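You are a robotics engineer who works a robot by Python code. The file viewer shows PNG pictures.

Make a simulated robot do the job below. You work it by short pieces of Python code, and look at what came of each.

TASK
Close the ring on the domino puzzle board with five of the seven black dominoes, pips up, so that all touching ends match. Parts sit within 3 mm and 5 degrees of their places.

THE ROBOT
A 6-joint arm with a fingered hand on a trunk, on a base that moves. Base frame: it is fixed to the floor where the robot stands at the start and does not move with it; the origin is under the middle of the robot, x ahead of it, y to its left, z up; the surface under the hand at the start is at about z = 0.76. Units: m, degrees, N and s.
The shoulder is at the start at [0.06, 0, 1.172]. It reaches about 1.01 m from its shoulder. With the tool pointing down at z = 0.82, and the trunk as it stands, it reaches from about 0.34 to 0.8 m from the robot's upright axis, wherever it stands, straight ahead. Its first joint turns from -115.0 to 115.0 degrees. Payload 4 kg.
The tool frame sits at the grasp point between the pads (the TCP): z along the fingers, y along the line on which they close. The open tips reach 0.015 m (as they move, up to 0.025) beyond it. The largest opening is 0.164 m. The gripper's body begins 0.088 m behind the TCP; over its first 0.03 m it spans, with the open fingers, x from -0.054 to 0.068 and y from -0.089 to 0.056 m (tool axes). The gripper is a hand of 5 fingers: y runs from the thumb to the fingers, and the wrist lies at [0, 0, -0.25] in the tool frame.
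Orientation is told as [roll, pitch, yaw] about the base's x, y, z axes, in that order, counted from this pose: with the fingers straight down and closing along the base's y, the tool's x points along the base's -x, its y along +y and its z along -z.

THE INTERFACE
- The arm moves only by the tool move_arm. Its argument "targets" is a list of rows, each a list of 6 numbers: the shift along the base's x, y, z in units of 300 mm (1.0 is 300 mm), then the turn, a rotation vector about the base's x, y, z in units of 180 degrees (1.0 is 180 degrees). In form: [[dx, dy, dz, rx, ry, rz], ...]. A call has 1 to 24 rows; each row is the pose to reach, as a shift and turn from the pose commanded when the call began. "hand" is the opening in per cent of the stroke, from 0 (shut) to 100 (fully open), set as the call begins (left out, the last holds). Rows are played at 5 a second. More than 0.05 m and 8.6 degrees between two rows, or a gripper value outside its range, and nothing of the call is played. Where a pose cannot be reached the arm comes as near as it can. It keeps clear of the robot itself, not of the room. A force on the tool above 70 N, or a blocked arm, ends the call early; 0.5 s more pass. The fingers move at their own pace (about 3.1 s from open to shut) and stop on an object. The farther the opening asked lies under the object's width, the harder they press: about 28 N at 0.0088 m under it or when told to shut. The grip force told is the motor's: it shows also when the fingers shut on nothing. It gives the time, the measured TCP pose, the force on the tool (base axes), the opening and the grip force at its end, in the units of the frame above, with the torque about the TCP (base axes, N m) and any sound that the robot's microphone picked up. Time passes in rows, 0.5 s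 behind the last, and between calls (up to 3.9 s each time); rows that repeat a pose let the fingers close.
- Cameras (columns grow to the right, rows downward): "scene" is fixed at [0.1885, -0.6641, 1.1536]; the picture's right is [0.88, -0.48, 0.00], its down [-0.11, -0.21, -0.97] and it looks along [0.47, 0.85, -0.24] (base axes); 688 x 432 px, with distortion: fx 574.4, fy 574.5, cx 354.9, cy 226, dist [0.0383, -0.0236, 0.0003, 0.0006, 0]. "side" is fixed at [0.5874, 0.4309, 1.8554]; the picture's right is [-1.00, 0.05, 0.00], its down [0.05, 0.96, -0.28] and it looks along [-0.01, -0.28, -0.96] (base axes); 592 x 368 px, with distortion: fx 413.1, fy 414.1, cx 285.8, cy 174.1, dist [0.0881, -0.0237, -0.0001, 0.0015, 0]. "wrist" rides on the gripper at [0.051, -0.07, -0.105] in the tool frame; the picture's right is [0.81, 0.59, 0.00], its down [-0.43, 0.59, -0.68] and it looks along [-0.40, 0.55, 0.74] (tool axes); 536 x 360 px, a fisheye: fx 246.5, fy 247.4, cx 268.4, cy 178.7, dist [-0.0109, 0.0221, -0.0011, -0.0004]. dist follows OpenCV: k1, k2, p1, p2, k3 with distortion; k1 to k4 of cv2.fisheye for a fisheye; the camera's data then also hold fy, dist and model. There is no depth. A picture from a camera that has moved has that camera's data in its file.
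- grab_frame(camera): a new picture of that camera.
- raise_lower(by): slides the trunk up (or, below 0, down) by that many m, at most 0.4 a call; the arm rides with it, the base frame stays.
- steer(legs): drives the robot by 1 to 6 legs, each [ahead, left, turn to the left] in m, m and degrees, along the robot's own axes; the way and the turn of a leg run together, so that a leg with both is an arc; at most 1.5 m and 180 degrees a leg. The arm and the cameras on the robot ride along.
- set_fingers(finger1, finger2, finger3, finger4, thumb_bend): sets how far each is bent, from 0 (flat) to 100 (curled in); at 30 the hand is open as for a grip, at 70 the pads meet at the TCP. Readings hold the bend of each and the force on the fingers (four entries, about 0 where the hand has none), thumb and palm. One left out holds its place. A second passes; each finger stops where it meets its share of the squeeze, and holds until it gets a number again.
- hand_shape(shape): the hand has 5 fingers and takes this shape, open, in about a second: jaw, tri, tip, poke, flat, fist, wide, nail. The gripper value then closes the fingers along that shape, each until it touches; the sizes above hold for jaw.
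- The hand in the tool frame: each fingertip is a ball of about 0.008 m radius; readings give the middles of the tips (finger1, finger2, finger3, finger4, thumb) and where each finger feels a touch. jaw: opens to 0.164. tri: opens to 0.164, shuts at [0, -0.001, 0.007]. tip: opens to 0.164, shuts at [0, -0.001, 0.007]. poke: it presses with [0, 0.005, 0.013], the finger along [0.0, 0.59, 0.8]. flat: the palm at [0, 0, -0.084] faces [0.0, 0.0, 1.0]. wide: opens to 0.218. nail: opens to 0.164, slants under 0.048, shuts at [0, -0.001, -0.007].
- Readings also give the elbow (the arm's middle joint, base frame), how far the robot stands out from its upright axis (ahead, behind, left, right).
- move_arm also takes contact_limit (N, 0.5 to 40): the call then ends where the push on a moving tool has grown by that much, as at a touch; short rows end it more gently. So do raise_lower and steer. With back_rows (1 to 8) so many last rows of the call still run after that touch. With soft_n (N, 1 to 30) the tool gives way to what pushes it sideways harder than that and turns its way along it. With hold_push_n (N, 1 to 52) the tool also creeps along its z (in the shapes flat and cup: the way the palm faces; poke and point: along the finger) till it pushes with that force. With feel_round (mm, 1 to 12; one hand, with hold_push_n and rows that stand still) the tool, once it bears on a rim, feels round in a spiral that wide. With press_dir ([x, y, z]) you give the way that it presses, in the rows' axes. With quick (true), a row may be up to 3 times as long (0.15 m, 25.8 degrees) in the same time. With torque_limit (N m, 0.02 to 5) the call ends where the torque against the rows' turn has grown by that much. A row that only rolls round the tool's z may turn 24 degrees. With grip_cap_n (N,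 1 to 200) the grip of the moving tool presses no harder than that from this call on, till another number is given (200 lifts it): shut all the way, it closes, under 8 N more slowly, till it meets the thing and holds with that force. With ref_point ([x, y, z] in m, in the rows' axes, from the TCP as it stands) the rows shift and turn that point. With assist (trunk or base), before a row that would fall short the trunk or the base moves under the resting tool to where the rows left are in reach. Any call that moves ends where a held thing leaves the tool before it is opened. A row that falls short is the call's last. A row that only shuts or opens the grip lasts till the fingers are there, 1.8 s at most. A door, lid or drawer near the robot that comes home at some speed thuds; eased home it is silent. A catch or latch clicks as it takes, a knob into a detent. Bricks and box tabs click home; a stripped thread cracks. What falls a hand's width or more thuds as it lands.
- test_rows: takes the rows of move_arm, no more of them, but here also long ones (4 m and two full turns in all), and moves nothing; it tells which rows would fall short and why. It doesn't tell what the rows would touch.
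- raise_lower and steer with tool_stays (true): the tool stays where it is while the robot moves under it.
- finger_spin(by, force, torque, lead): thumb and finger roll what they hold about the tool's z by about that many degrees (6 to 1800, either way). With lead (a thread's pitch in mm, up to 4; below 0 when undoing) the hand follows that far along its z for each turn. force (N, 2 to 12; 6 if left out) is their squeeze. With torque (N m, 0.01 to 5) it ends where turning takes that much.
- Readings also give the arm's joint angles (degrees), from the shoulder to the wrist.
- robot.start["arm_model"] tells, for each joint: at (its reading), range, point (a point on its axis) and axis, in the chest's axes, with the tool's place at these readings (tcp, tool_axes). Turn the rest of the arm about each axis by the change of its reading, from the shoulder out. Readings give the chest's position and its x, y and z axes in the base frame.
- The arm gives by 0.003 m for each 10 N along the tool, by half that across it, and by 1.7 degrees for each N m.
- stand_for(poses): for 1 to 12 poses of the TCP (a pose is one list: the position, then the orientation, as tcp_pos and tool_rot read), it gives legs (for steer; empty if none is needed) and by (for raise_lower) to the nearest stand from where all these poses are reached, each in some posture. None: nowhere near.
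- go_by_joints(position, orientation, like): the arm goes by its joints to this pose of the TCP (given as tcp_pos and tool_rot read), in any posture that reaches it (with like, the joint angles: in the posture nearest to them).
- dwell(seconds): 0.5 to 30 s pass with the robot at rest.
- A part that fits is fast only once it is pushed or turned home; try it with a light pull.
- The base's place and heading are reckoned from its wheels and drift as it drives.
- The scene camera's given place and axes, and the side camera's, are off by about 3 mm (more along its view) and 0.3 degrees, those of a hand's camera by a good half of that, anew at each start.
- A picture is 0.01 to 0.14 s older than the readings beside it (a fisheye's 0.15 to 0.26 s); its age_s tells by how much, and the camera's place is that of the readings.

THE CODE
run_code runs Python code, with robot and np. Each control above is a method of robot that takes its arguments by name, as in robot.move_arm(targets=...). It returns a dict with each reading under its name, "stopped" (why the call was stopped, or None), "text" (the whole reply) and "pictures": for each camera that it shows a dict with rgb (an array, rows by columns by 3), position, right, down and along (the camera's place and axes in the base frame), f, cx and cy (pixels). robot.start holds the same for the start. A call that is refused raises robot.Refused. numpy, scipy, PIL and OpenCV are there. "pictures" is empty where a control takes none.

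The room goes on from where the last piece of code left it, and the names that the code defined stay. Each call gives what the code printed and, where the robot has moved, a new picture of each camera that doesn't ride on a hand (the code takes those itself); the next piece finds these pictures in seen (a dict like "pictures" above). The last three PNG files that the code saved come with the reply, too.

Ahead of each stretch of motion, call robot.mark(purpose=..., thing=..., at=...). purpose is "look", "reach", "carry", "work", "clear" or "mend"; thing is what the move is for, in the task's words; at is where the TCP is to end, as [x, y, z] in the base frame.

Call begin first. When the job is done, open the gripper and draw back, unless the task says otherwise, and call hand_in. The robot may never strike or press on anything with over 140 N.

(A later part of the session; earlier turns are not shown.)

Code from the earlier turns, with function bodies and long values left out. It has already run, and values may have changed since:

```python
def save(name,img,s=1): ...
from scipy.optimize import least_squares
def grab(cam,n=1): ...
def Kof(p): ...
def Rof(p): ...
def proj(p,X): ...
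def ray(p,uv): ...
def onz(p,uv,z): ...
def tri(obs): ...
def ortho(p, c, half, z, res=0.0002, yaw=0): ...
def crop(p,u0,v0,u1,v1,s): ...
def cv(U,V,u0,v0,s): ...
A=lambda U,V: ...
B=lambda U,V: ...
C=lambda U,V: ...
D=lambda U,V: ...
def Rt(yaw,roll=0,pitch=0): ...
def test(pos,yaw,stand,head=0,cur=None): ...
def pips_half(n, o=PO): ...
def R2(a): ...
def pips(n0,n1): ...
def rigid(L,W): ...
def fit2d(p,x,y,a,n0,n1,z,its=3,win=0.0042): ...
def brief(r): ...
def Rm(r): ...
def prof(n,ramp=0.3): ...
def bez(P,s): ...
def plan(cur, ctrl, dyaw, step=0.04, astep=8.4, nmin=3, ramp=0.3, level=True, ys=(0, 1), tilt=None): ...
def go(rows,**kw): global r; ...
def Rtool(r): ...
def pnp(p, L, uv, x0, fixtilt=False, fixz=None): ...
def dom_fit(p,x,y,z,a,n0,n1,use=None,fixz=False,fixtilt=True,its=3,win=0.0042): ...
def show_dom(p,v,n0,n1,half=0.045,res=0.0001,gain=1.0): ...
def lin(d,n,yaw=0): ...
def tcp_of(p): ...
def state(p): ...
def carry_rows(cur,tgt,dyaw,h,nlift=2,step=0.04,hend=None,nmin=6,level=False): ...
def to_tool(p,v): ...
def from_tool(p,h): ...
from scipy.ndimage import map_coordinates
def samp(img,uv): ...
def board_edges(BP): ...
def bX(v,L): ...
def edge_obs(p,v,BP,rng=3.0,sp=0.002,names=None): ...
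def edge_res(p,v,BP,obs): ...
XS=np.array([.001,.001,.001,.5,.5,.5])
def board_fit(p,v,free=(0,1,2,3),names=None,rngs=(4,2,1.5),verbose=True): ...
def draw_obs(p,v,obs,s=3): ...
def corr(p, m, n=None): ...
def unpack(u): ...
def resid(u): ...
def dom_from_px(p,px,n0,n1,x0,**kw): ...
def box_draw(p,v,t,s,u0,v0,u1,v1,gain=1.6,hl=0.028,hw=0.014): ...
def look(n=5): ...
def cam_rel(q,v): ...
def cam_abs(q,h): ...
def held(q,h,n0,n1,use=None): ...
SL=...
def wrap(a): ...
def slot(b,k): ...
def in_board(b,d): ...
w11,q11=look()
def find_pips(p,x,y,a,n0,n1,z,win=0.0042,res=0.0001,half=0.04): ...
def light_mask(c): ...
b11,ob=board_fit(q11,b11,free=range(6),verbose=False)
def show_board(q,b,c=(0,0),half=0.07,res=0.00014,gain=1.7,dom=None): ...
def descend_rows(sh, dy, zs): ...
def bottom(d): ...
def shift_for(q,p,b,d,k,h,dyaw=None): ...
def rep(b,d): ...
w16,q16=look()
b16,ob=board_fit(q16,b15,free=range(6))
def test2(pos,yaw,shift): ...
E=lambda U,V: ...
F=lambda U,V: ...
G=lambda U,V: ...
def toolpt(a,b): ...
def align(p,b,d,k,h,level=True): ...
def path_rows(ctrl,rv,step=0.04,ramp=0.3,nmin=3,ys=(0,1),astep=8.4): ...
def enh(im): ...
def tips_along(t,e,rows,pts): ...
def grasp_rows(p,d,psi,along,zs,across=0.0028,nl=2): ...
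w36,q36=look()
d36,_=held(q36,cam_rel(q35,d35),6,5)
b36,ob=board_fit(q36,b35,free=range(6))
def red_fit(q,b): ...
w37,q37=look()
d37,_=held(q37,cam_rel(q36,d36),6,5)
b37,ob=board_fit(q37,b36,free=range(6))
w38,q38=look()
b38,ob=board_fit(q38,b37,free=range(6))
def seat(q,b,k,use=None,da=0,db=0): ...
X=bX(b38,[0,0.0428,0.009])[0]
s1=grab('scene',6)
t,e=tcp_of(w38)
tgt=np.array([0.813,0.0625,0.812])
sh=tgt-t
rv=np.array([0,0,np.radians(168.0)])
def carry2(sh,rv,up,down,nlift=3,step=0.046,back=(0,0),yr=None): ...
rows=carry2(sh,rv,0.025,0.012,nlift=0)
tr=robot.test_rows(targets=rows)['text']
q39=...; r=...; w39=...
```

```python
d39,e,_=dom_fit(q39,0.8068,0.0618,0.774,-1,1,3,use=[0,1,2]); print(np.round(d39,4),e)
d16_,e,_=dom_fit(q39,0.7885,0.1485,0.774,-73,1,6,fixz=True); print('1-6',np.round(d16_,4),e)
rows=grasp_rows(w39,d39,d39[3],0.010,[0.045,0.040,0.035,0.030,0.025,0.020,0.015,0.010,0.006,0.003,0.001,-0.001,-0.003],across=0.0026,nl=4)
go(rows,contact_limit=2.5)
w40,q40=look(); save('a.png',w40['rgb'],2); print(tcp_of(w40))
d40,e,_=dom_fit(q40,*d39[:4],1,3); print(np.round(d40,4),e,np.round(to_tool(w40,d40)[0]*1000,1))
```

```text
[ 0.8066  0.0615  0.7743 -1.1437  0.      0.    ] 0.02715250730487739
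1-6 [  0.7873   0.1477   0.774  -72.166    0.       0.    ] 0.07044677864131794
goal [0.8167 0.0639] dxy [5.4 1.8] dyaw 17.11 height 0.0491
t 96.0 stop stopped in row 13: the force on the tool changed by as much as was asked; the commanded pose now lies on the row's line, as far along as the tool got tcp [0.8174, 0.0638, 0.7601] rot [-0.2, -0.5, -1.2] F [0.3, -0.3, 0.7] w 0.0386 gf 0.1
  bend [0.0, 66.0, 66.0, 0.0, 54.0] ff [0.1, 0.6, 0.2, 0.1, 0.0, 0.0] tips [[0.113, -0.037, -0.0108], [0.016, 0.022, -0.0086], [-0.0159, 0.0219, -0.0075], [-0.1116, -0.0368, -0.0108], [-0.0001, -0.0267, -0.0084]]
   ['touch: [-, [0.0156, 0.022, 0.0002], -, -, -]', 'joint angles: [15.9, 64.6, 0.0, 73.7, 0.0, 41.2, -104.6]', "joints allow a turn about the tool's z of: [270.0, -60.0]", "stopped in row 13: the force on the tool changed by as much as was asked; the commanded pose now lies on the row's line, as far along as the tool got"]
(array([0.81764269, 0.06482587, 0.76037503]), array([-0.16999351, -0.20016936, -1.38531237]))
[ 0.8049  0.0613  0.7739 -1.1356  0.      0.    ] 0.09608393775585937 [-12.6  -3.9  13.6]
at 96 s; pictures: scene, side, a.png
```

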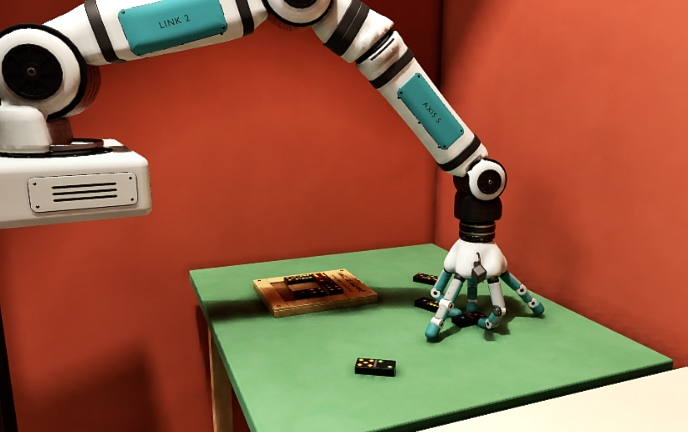

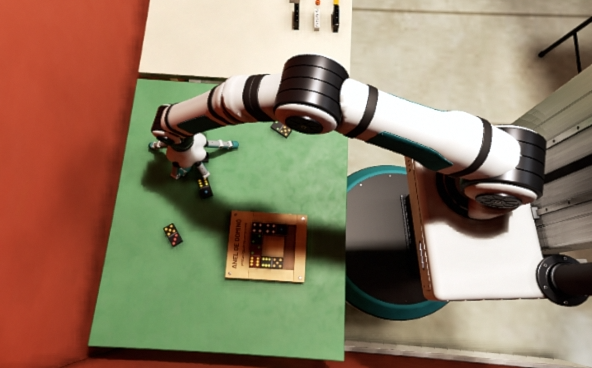

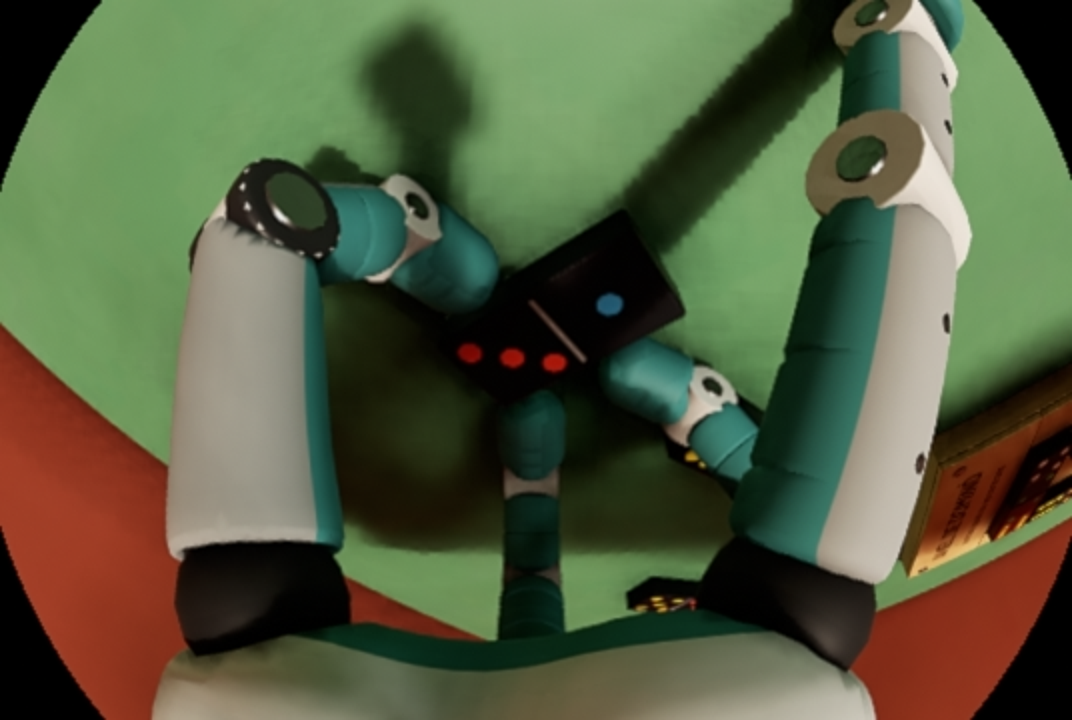

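```python
go([[-0.0027/0.3,-0.0005/0.3,0.0004/0.3,0,0,0]]*5,hand=14,grip_cap_n=6)
w41,q41=look()
d41,e,_=dom_fit(q41,*d40[:4],1,3,fixtilt=False); print(np.round(d41,4),e,np.round(to_tool(w41,d41)[0]*1000,1))
if r['gripper_force']>4 and min(r['finger forces'][1:3])>1:
    r=robot.set_fingers(finger1=0,finger4=0); brief(r)
w42,q42=look(); save('a.png',w42['rgb'],2); d42,_=held(q42,cam_rel(q41,d41),1,3); print(tcp_of(w42),np.round(to_tool(w42,d42)[0]*1000,1))
save('b.png',show_dom(q42,d42,1,3,gain=2))
b40,ob=board_fit(q39,[0.6085,0.3115,0.7795,-6.3,0,0],free=(0,1),rngs=(5,3,2))
```

```text
t 97.5 stop None tcp [0.8142, 0.0613, 0.7624] rot [-0.3, -0.4, -1.3] F [-0.5, -0.7, 4.1] w 0.0298 gf 5.9
  bend [11.0, 69.0, 69.0, 14.0, 57.0] ff [2.5, 2.1, 2.1, 2.0, 4.2, 0.1] tips [[0.1058, -0.0338, -0.0049], [0.0127, 0.0187, -0.0076], [-0.013, 0.0177, -0.0083], [-0.1027, -0.0336, -0.0035], [0.0003, -0.0219, -0.0081]]
   ['mean force: [0.0, -0.06, 1.72]', 'touch: [[0.1066, -0.0338, 0.0021], [0.0129, 0.0107, -0.0055], [-0.0135, 0.0122, -0.0053], [-0.1031, -0.0338, 0.0029], [0.0002, -0.016, -0.008]]', 'joint angles: [16.0, 64.0, 0.0, 74.7, -0.3, 40.8, -104.4]', "joints allow a turn about the tool's z of: [270.0, -60.0]"]
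[ 0.8048  0.0608  0.7754 -1.5078 -2.3539 -2.1452] 0.010405630474454627 [-9.5 -2.2 13.2]
t 99.0 stop None tcp [0.8145, 0.0625, 0.7603] rot [-0.2, -0.3, -1.2] F [0.6, -0.2, 0.4] w 0.0952 gf 5.7
  bend [7.0, 69.0, 69.0, 0.0, 57.0] ff [0.3, 2.5, 2.7, 0.0, 5.3, 0.0] tips [[0.1092, -0.0351, -0.0075], [0.0127, 0.0187, -0.0076], [-0.013, 0.0177, -0.0083], [-0.1104, -0.0376, -0.0088], [0.0001, -0.0236, -0.0073]]
   ['mean force: [-0.07, 0.04, 1.17]', 'touch: [[0.1088, -0.0349, 0.0002], [0.0132, 0.0112, -0.0044], [-0.0133, 0.0111, -0.0055], -, [0.0003, -0.017, -0.0079]]', 'joint angles: [16.1, 64.1, 0.0, 74.8, -0.1, 40.7, -104.7]']
held [ 0.8051  0.0625  0.7735 -2.3746 -1.9948 -1.1526] err 0.04 moved in hand (mm,deg) [ 0.44  0.04 -0.21] [-0.91  0.13  0.83]
(array([0.81427467, 0.06437136, 0.76053533]), array([-0.14746178, -0.13170069, -1.27166094])) [-9.1 -2.1 13. ]
board [ 0.6078  0.3146  0.7795 -6.3     0.      0.    ] {'Ol': (1, 0.84), 'Bf': (24, 0.01), 'Bl': (34, 0.03)}
at 99 s; pictures: scene, side, a.png, b.png
```

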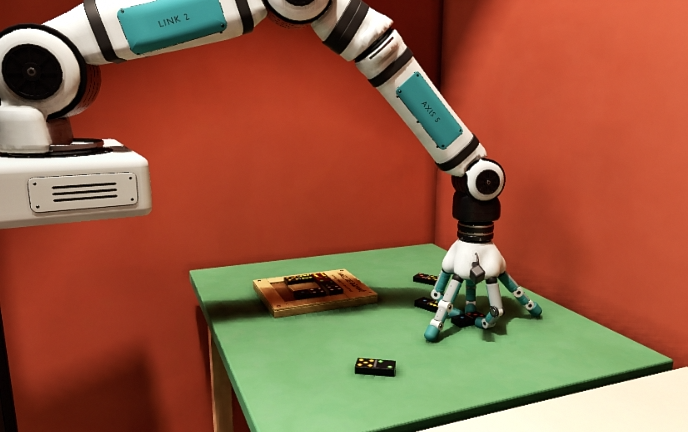

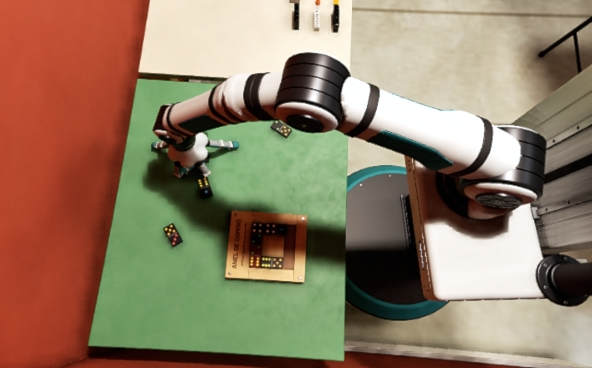

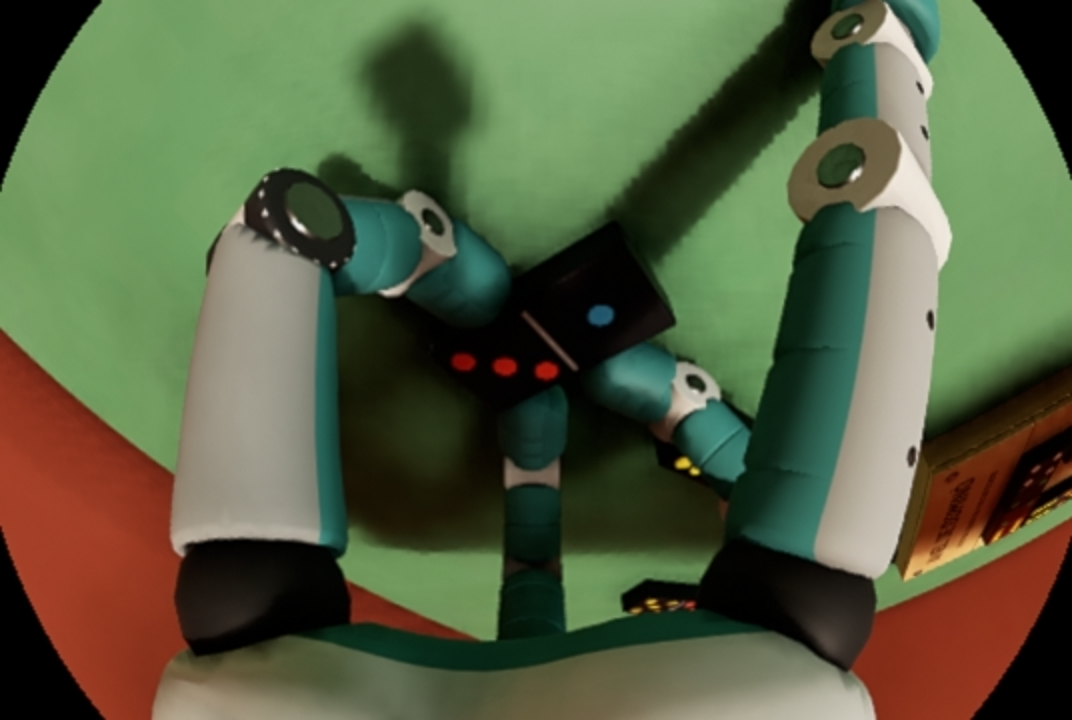

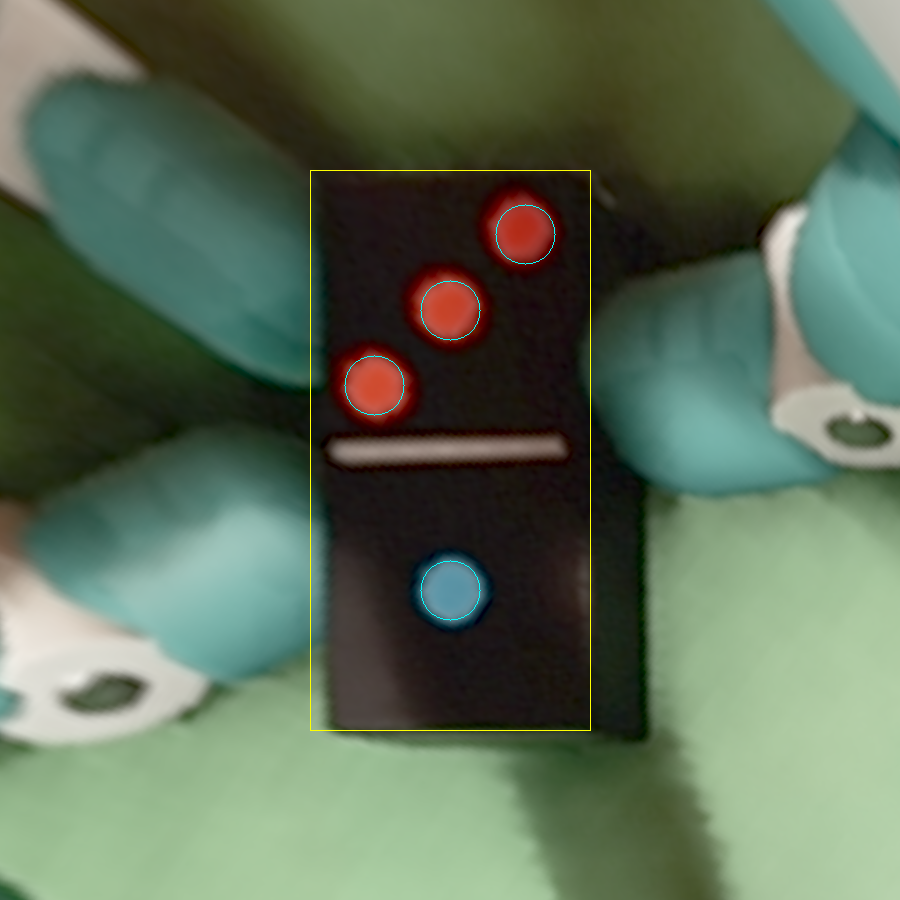

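```python
def divider(p,v):
    bs=np.linspace(-0.009,0.009,10); aa=np.arange(-0.0025,0.00251,0.00005); out=[]
    g=p['rgb'].max(2)
    for b in bs:
        pr=0
        for db in (-0.0006,0,0.0006):
            uv=proj(p,bX(v,np.c_[aa,np.full(len(aa),b+db)])); pr=pr+map_coordinates(g,[uv[:,1],uv[:,0]],order=3)
        w=np.clip(pr-(0.5*pr.max()+0.5*pr.min()),0,None); a=(w*aa).sum()/w.sum()
        out.append(proj(p,bX(v,[a,b]))[0])
    return np.array(out)
def refine(p,v,uv,n0,n1,use=None):
    L=pips(n0,n1); use=list(range(len(L))) if use is None else use; dv=divider(p,v)
    def f(x):
        e=proj(p,bX(x,[[0,-0.009],[0,0.009]])); t=(e[1]-e[0])/np.linalg.norm(e[1]-e[0]); nn=np.array([-t[1],t[0]])
        return np.r_[(proj(p,bX(x,L))-uv)[use].ravel(),0.5*((dv-proj(p,bX(x,[0,0]))[0])@nn)]
    s=least_squares(f,v,x_scale=XS); print('refined',np.round(s.x,4),'err',round(float(np.sqrt(np.mean(s.fun**2))),2)); return s.x
def held2(q,h,n0,n1):
    v,uv=held(q,h,n0,n1); return refine(q,v,uv,n0,n1)
d42=held2(q42,cam_rel(q42,d42),1,3)
bb=np.array([0.6082,0.3130,0.7795,-6.3,0,0])
SL['13']=(-0.0495,-0.0286,90)
sh,rv=align(w42,bb,d42,'13',0.016,level=False); print(sh,np.degrees(rv))
rows=carry2(sh,rv,0.075,0.03,nlift=3,step=0.04)
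t,e=tcp_of(w42); print(len(rows),np.round(np.array(rows)[:,:3]*0.3+t,3).tolist())
tr=robot.test_rows(targets=rows)['text']; print(tr)
if tr.startswith('every'):
    robot.mark(purpose='carry',thing='black domino 1-3',at=[0.561,0.299,0.779])
    go(rows)
    w43,q43=look(); save('a.png',w43['rgb'],2); print(tcp_of(w43))
    d43=held2(q43,cam_rel(q42,d42),1,3)
    b43,ob=board_fit(q43,bb,rngs=(7,4,2,1.5)); rep(b43,d43); b43,ob=board_fit(q43,b43,free=range(6)); rep(b43,d43)
    save('b.png',draw_obs(q43,b43,ob,2.5)); save('c.png',show_board(q43,b43,c=(-0.025,-0.02),half=0.065,res=0.00013))
```

```text
held [ 0.8051  0.0625  0.7735 -2.3729 -2.001  -1.147 ] err 0.04 moved in hand (mm,deg) [-0.   -0.01  0.01] [ 0.   -0.01  0.01]
refined [ 0.805   0.0623  0.7738 -2.0023 -2.0903 -0.6047] err 0.04
[-0.26024786  0.23493866  0.03395704] [ 0.          0.         85.70226249]
16 [[0.814, 0.065, 0.765], [0.812, 0.067, 0.776], [0.804, 0.074, 0.791], [0.788, 0.088, 0.804], [0.767, 0.107, 0.814], [0.742, 0.13, 0.82], [0.714, 0.155, 0.824], [0.684, 0.182, 0.826], [0.655, 0.208, 0.825], [0.627, 0.234, 0.823], [0.601, 0.257, 0.819], [0.58, 0.276, 0.814], [0.564, 0.29, 0.807], [0.556, 0.297, 0.801], [0.554, 0.299, 0.796], [0.554, 0.299, 0.794]]
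every row is in reach
fingertips at the last pose, as now bent (base frame): [[0.579, 0.187, 0.801], [0.535, 0.287, 0.803], [0.537, 0.313, 0.803], [0.601, 0.405, 0.805], [0.577, 0.296, 0.803]]
t 103.3 stop None tcp [0.5555, 0.2987, 0.7951] rot [0.4, -0.1, 84.5] F [-0.9, 0.3, -0.4] w 0.095 gf 5.3
  bend [8.0, 69.0, 69.0, 0.0, 57.0] ff [0.1, 2.5, 2.7, 0.1, 5.2, 0.1] tips [[0.1092, -0.0351, -0.0075], [0.0127, 0.0187, -0.0076], [-0.013, 0.0177, -0.0083], [-0.1104, -0.0376, -0.0088], [0.0001, -0.0236, -0.0073]]
   ['touch: [-, [0.0134, 0.0117, -0.0038], [-0.0133, 0.0108, -0.0052], -, [0.0002, -0.0171, -0.0077]]', 'joint angles: [-9.6, 35.8, 0.0, 133.0, 1.6, 11.5, -166.4]', "joints allow a turn about the tool's z of: [340.0, 0.0]"]
(array([0.55446706, 0.29917883, 0.79658566]), array([ 0.38403142, -0.12871707, 84.40335578]))
held [ 0.5558  0.2899  0.8096 83.115  -1.4259 -1.6683] err 0.03 moved in hand (mm,deg) [-0.12  0.09 -0.25] [-0.55  0.13 -1.07]
refined [ 0.5562  0.2897  0.8101 83.8197 -1.5128 -0.6465] err 0.06
board [ 0.6105  0.3101  0.7817 -6.3548  0.      0.    ] {'Ir': (2, 0.75), 'Of': (34, 0.08), 'On': (2, 1.08), 'Or': (27, 0.59), 'Bn': (33, -0.46), 'Bl': (43, 0.08), 'Br': (31, 0.65)}
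bottom centre in board (mm) [-51.41 -26.14  16.1 ] yaw 90.17 tilt [-1.5 -0.6]
board [ 0.6104  0.31    0.7816 -6.4764  0.1701 -0.0257] {'Ir': (2, 1.11), 'Of': (32, 0.14), 'On': (2, 0.99), 'Ol': (2, -0.55), 'Or': (27, 0.59), 'Bn': (33, -0.43), 'Bl': (43, 0.12), 'Br': (31, 0.43)}
bottom centre in board (mm) [-51.23 -26.15  16.29] yaw 90.3 tilt [-1.5 -0.6]
at 103 s; pictures: scene, side, a.png, b.png, c.png
```

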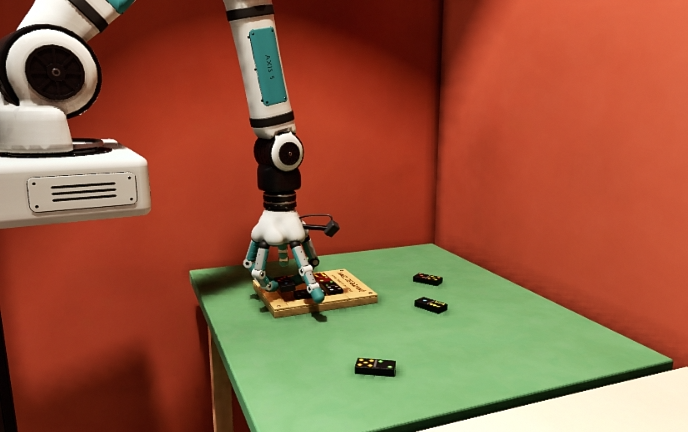

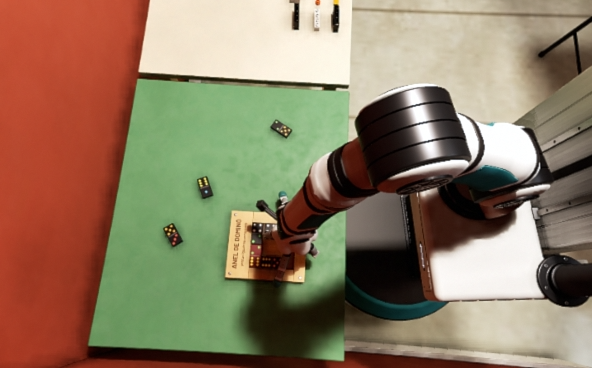

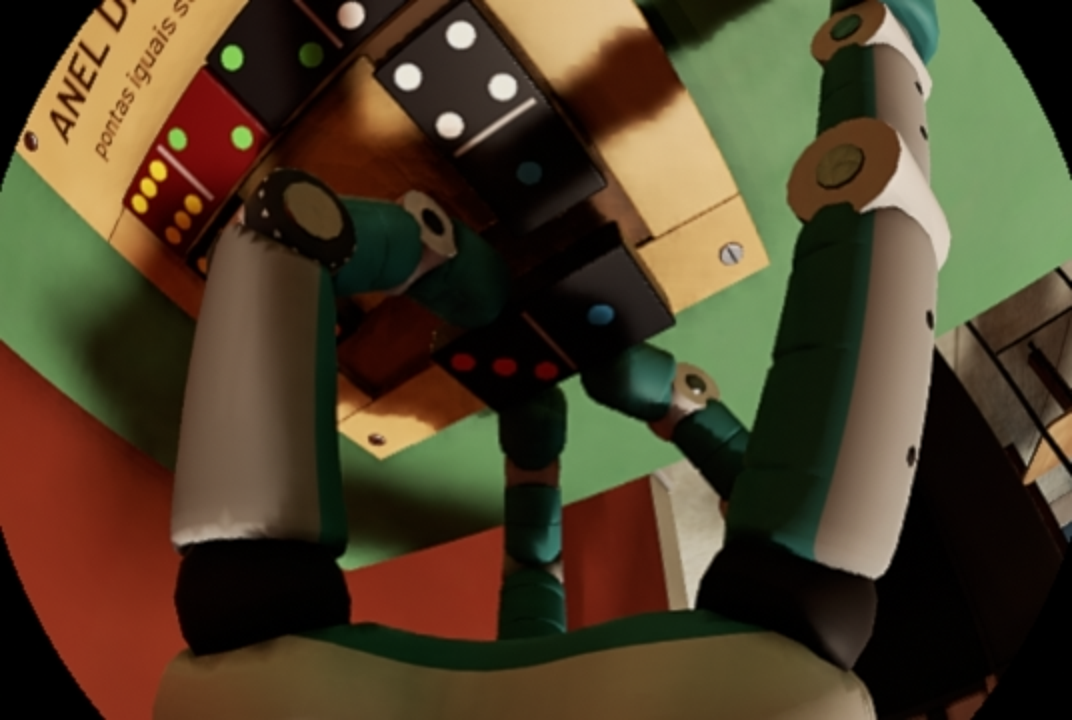

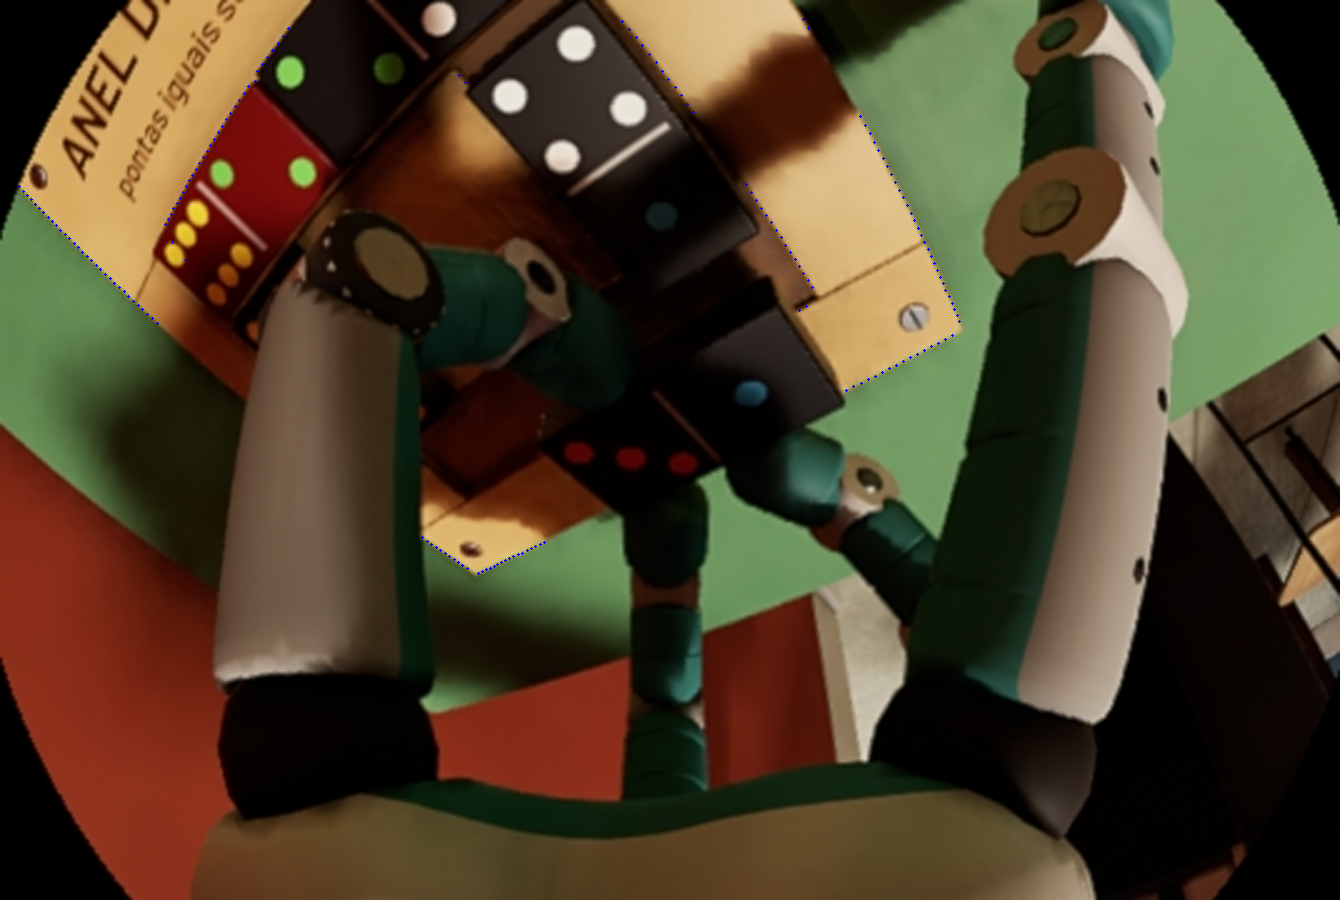

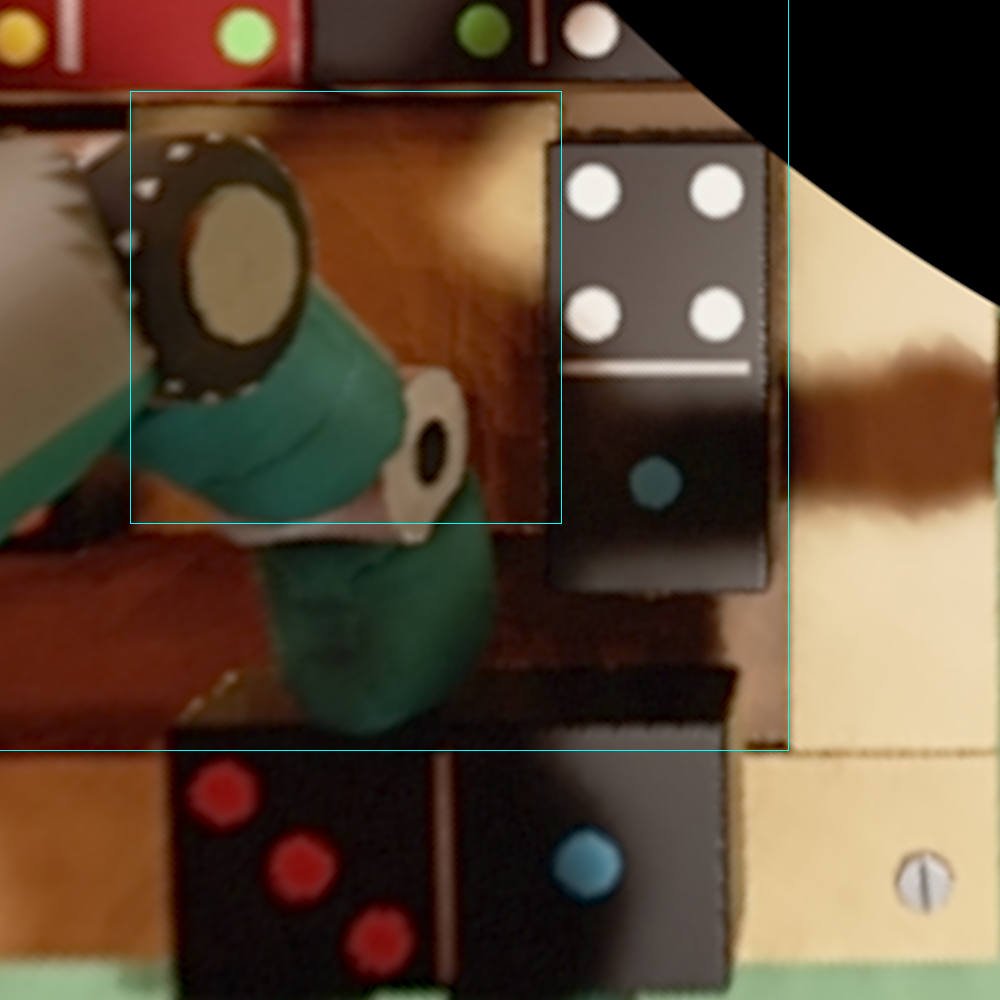

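```python
CLEAN=['On','Or','Bf','Bn','Bl','Br']
b43,ob=board_fit(q43,b43,free=range(6),names=CLEAN); rep(b43,d43)
b43b,ob=board_fit(q43,b43*[1,1,1,1,0,0],names=CLEAN); rep(b43b,d43)
def red_fit(q,b,use=None):
    X=bX(b,[0.0428,0.0285,0.0088])[0]; p=dict(q); p['rgb']=np.repeat(q['rgb'][:,:,1:2],3,2)
    d,e,uv=dom_fit(p,*X,b[3]+90,2,6,use=use); print('red err',round(e,2),end=' '); rep(b,d); return d
red_fit(q43,b43)
d2=seat(q43,b43,'14',da=-0.0046)
for q,b in ((q11,b11),(q16,b16),(q38,b38)):
    try: red_fit(q,b,use=[0,1,2,3,4,5,6,7] if q is q38 else [1,2,3,4,5,6])
    except Exception as ex: print(ex)
save('c.png',show_board(q43,b43,c=(-0.025,-0.02),half=0.07,res=0.00014))
```

```text
board [ 0.6087  0.3102  0.7805 -6.4108  0.5304 -0.3475] {'On': (2, 0.04), 'Or': (27, 0.24), 'Bn': (32, -0.05), 'Bl': (44, -0.02), 'Br': (32, 0.08)}
bottom centre in board (mm) [-49.41 -25.98  17.83] yaw 90.23 tilt [-1.5 -0.6]
board [ 0.6096  0.3105  0.781  -6.0703  0.     -0.    ] {'On': (2, 0.65), 'Or': (26, 0.93), 'Bn': (33, 0.05), 'Bl': (44, -0.09), 'Br': (31, 0.3)}
bottom centre in board (mm) [-50.58 -26.24  16.78] yaw 89.89 tilt [-1.5 -0.6]
red err 0.07 bottom centre in board (mm) [43.09 29.31 -4.16] yaw 90.31 tilt [0. 0.]
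14 err 0.05 bottom centre in board (mm) [ -4.83 -41.98  -3.62] yaw 0.01 tilt [-0.1  0.4]
red err 0.15 bottom centre in board (mm) [43.22 28.46 -3.35] yaw 89.68 tilt [0. 0.]
red err 0.19 bottom centre in board (mm) [42.69 29.07 -4.05] yaw 90.37 tilt [0. 0.]
red err 0.05 bottom centre in board (mm) [42.99 27.97 -4.5 ] yaw 89.99 tilt [0. 0.]
at 103 s; pictures: c.png
```

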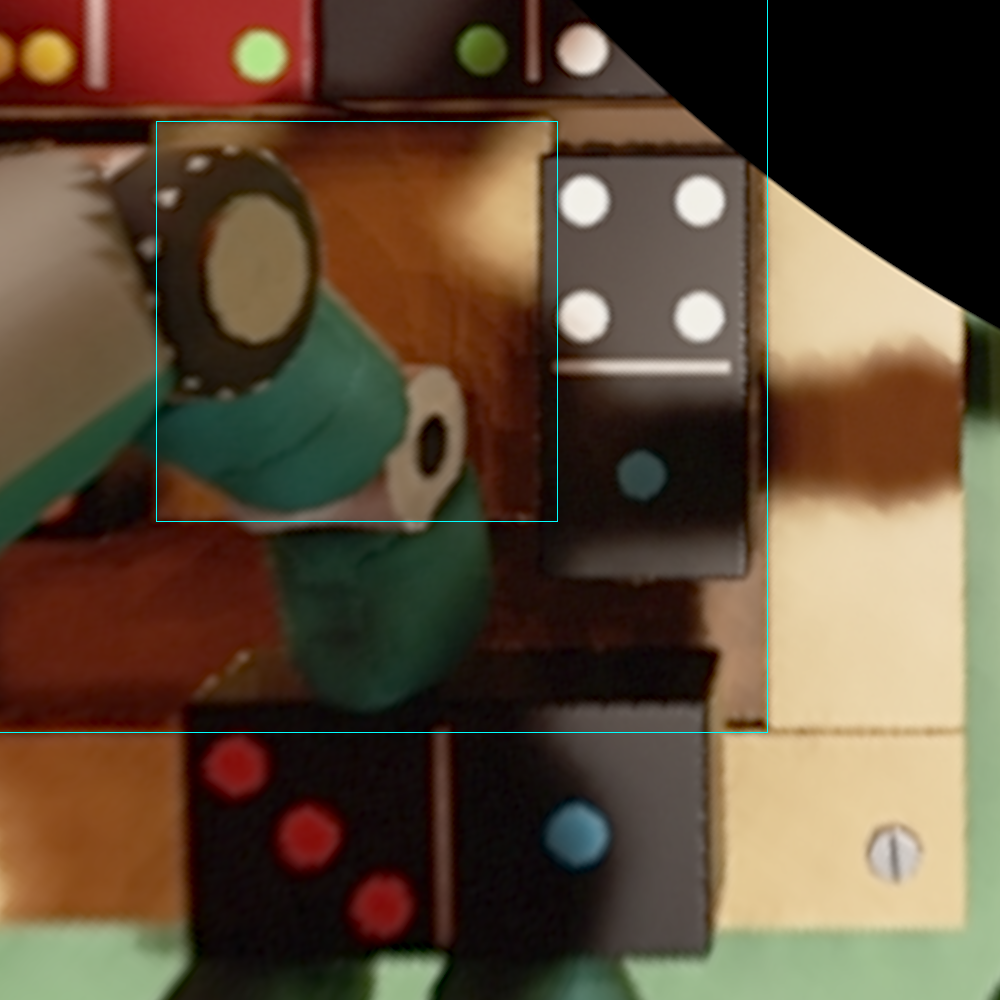

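```python
Rb=Rt(b43[3]); 
wp=[(0.0,-0.0010,-0.002),(0.0002,-0.0022,-0.007),(0.0004,-0.0025,-0.012),(0.0012,-0.0026,-0.014),(0.0032,-0.0027,-0.0143),(0.0055,-0.0027,-0.0143),(0.0068,-0.0027,-0.0143),(0.0068,-0.0027,-0.0143)]
robot.mark(purpose='work',thing='black domino 4-1, pushed home with the 1-3',at=[0.561,0.296,0.782])
go([list(Rb.apply(w)/0.3)+[0,0,0] for w in wp],contact_limit=6)
w44,q44=look(); save('a.png',w44['rgb'],2); print(tcp_of(w44))
d44=held2(q44,cam_rel(q43,d43),1,3)
b44,ob=board_fit(q44,b43,free=range(6),names=CLEAN,rngs=(5,3,2,1.5)); rep(b44,d44); red_fit(q44,b44)
save('c.png',show_board(q44,b44,c=(-0.025,-0.02),half=0.07,res=0.00014))
```

```text
t 105.1 stop None tcp [0.5607, 0.2933, 0.7814] rot [0.3, -0.1, 84.5] F [0.1, 0.6, -0.2] w 0.095 gf 5.4
  bend [8.0, 69.0, 69.0, 0.0, 57.0] ff [0.1, 2.6, 2.7, 0.1, 5.9, 0.0] tips [[0.1092, -0.0351, -0.0075], [0.0127, 0.0187, -0.0076], [-0.013, 0.0177, -0.0083], [-0.1104, -0.0376, -0.0088], [0.0001, -0.0236, -0.0073]]
   ['touch: [-, [0.013, 0.0109, -0.004], [-0.0124, 0.0115, -0.0055], -, [0.0008, -0.0166, -0.0072]]', 'joint angles: [-8.7, 38.6, 0.0, 131.3, 1.7, 10.4, -167.4]', "joints allow a turn about the tool's z of: [340.0, 0.0]"]
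(array([0.55938887, 0.29458849, 0.78127064]), array([ 0.32943686, -0.07054545, 84.47444229]))
held [ 0.5607  0.2853  0.7943 83.0636 -1.5041 -1.6778] err 0.04 moved in hand (mm,deg) [-0.37  0.17 -0.49] [-0.83  0.06 -1.09]
refined [ 0.5611  0.2851  0.7948 83.7277 -1.5733 -0.7131] err 0.06
board [ 0.6079  0.3108  0.7792 -6.2172  0.285  -0.2974] {'On': (3, -0.05), 'Or': (31, 0.21), 'Bn': (40, 0.01), 'Bl': (35, -0.04), 'Br': (33, 0.09)}
bottom centre in board (mm) [-43.46 -30.44   3.69] yaw 89.94 tilt [-1.6 -0.7]
red err 0.05 bottom centre in board (mm) [43.03 29.11 -4.1 ] yaw 90.25 tilt [0. 0.]
at 105 s; pictures: scene, side, a.png, c.png
```

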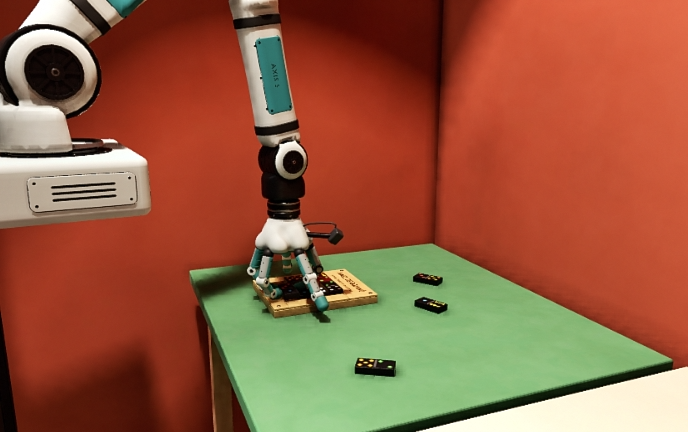

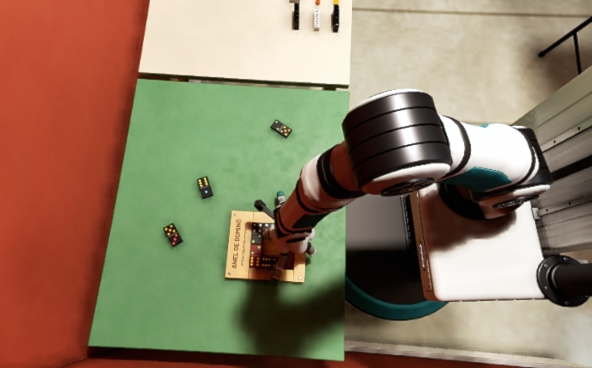

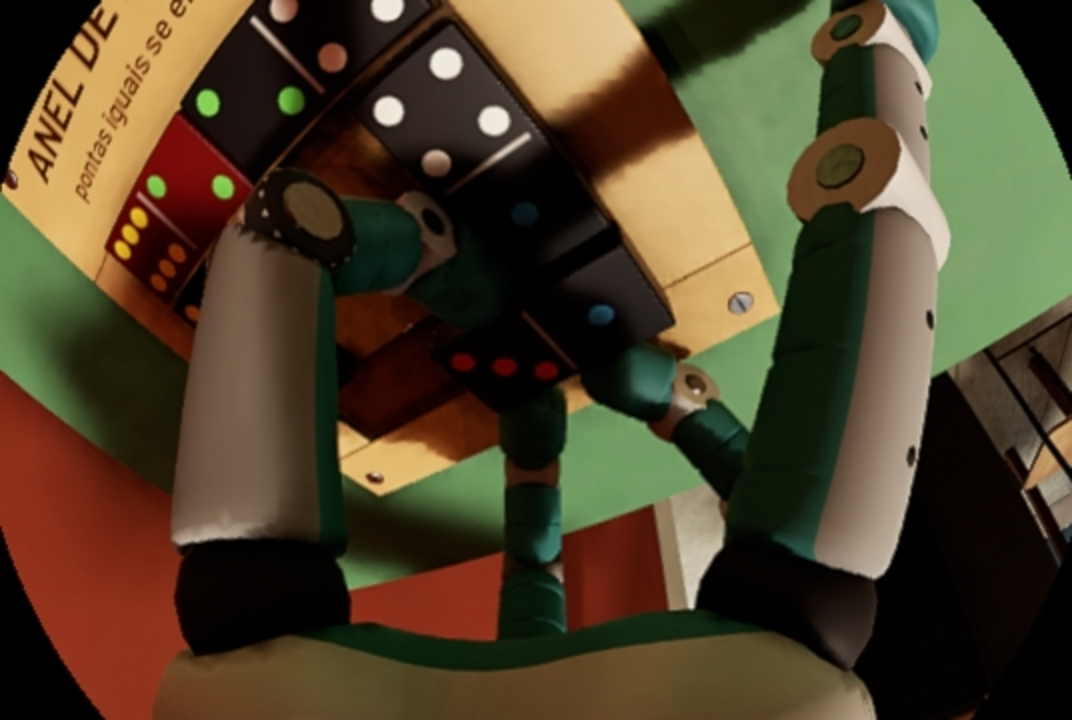

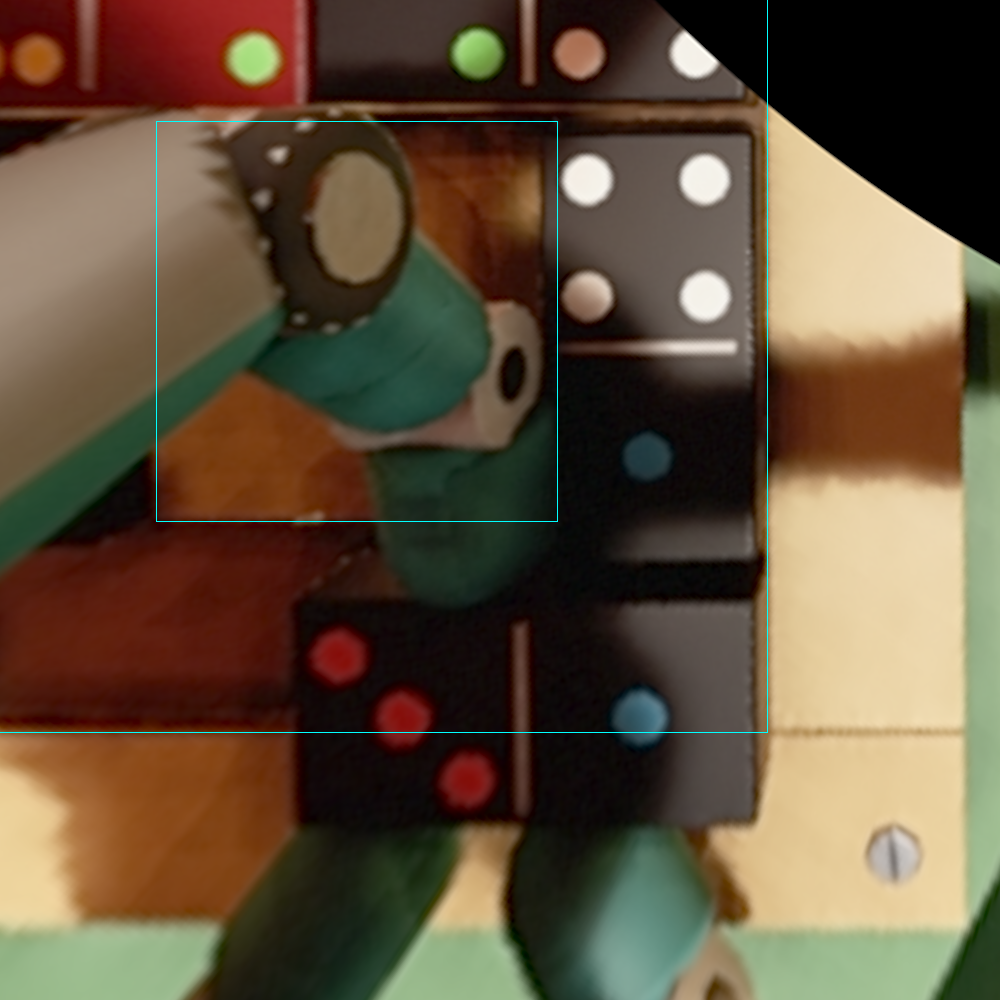

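```python
robot.mark(purpose='carry',thing='black domino 1-3',at=[0.5605,0.296,0.779])
Rb=Rt(b44[3])
wp=[(0.0006,0.0012,-0.0003),(0.0009,0.0019,-0.0008),(0.0009,0.0019,-0.0016),(0.0009,0.0019,-0.0024),(0.0009,0.0019,-0.003)]
go([list(Rb.apply(w)/0.3)+[0,0,0] for w in wp],contact_limit=2.5)
w45,q45=look(); save('a.png',w45['rgb'],2); print(tcp_of(w45))
d45=held2(q45,cam_rel(q44,d44),1,3)
b45,ob=board_fit(q45,b44,free=range(6),names=CLEAN,rngs=(4,2,1.5)); rep(b45,d45); red_fit(q45,b45); seat(q45,b45,'14',da=0.0)
save('c.png',show_board(q45,b45,c=(-0.025,-0.02),half=0.07,res=0.00014))
```

```text
t 107.1 stop stopped in row 5: the force on the tool changed by as much as was asked; the commanded pose now lies on the row's line, as far along as the tool got tcp [0.5603, 0.2965, 0.7771] rot [0.3, 0.0, 84.5] F [-0.5, 0.0, -0.4] w 0.095 gf 5.6
  bend [8.0, 69.0, 70.0, 0.0, 57.0] ff [0.0, 2.4, 2.9, 0.0, 5.6, 0.1] tips [[0.1092, -0.0351, -0.0075], [0.0127, 0.0187, -0.0076], [-0.013, 0.0177, -0.0083], [-0.1104, -0.0376, -0.0088], [0.0005, -0.0218, -0.0087]]
   ['touch: [-, [0.0128, 0.011, -0.0052], [-0.0141, 0.0106, -0.0045], -, [-0.0001, -0.0175, -0.0073]]', 'joint angles: [-9.1, 39.3, 0.0, 130.9, 1.8, 10.2, -167.1]', "joints allow a turn about the tool's z of: [340.0, 0.0]", "stopped in row 5: the force on the tool changed by as much as was asked; the commanded pose now lies on the row's line, as far along as the tool got"]
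(array([0.56032966, 0.29669982, 0.7777445 ]), array([ 0.36190344, -0.00384795, 84.45302024]))
held [ 0.5617  0.2873  0.7909 82.9827 -1.4194 -1.8623] err 0.04 moved in hand (mm,deg) [-0.33  0.12 -0.42] [-0.72  0.12 -1.22]
refined [ 0.5621  0.2871  0.7915 83.8006 -1.5191 -0.6769] err 0.07
board [ 0.6081  0.3108  0.7792 -6.2561  0.2434 -0.275 ] {'On': (2, -0.06), 'Or': (32, 0.27), 'Bn': (42, 0.03), 'Bl': (33, -0.03), 'Br': (32, 0.08)}
bottom centre in board (mm) [-42.83 -28.43   0.31] yaw 90.06 tilt [-1.5 -0.7]
red err 0.04 bottom centre in board (mm) [43.07 29.19 -4.15] yaw 90.22 tilt [0. 0.]
14 err 0.07 bottom centre in board (mm) [ -0.73 -43.09  -3.69] yaw 0.35 tilt [-0.6  0. ]
at 107 s; pictures: scene, side, a.png, c.png
```

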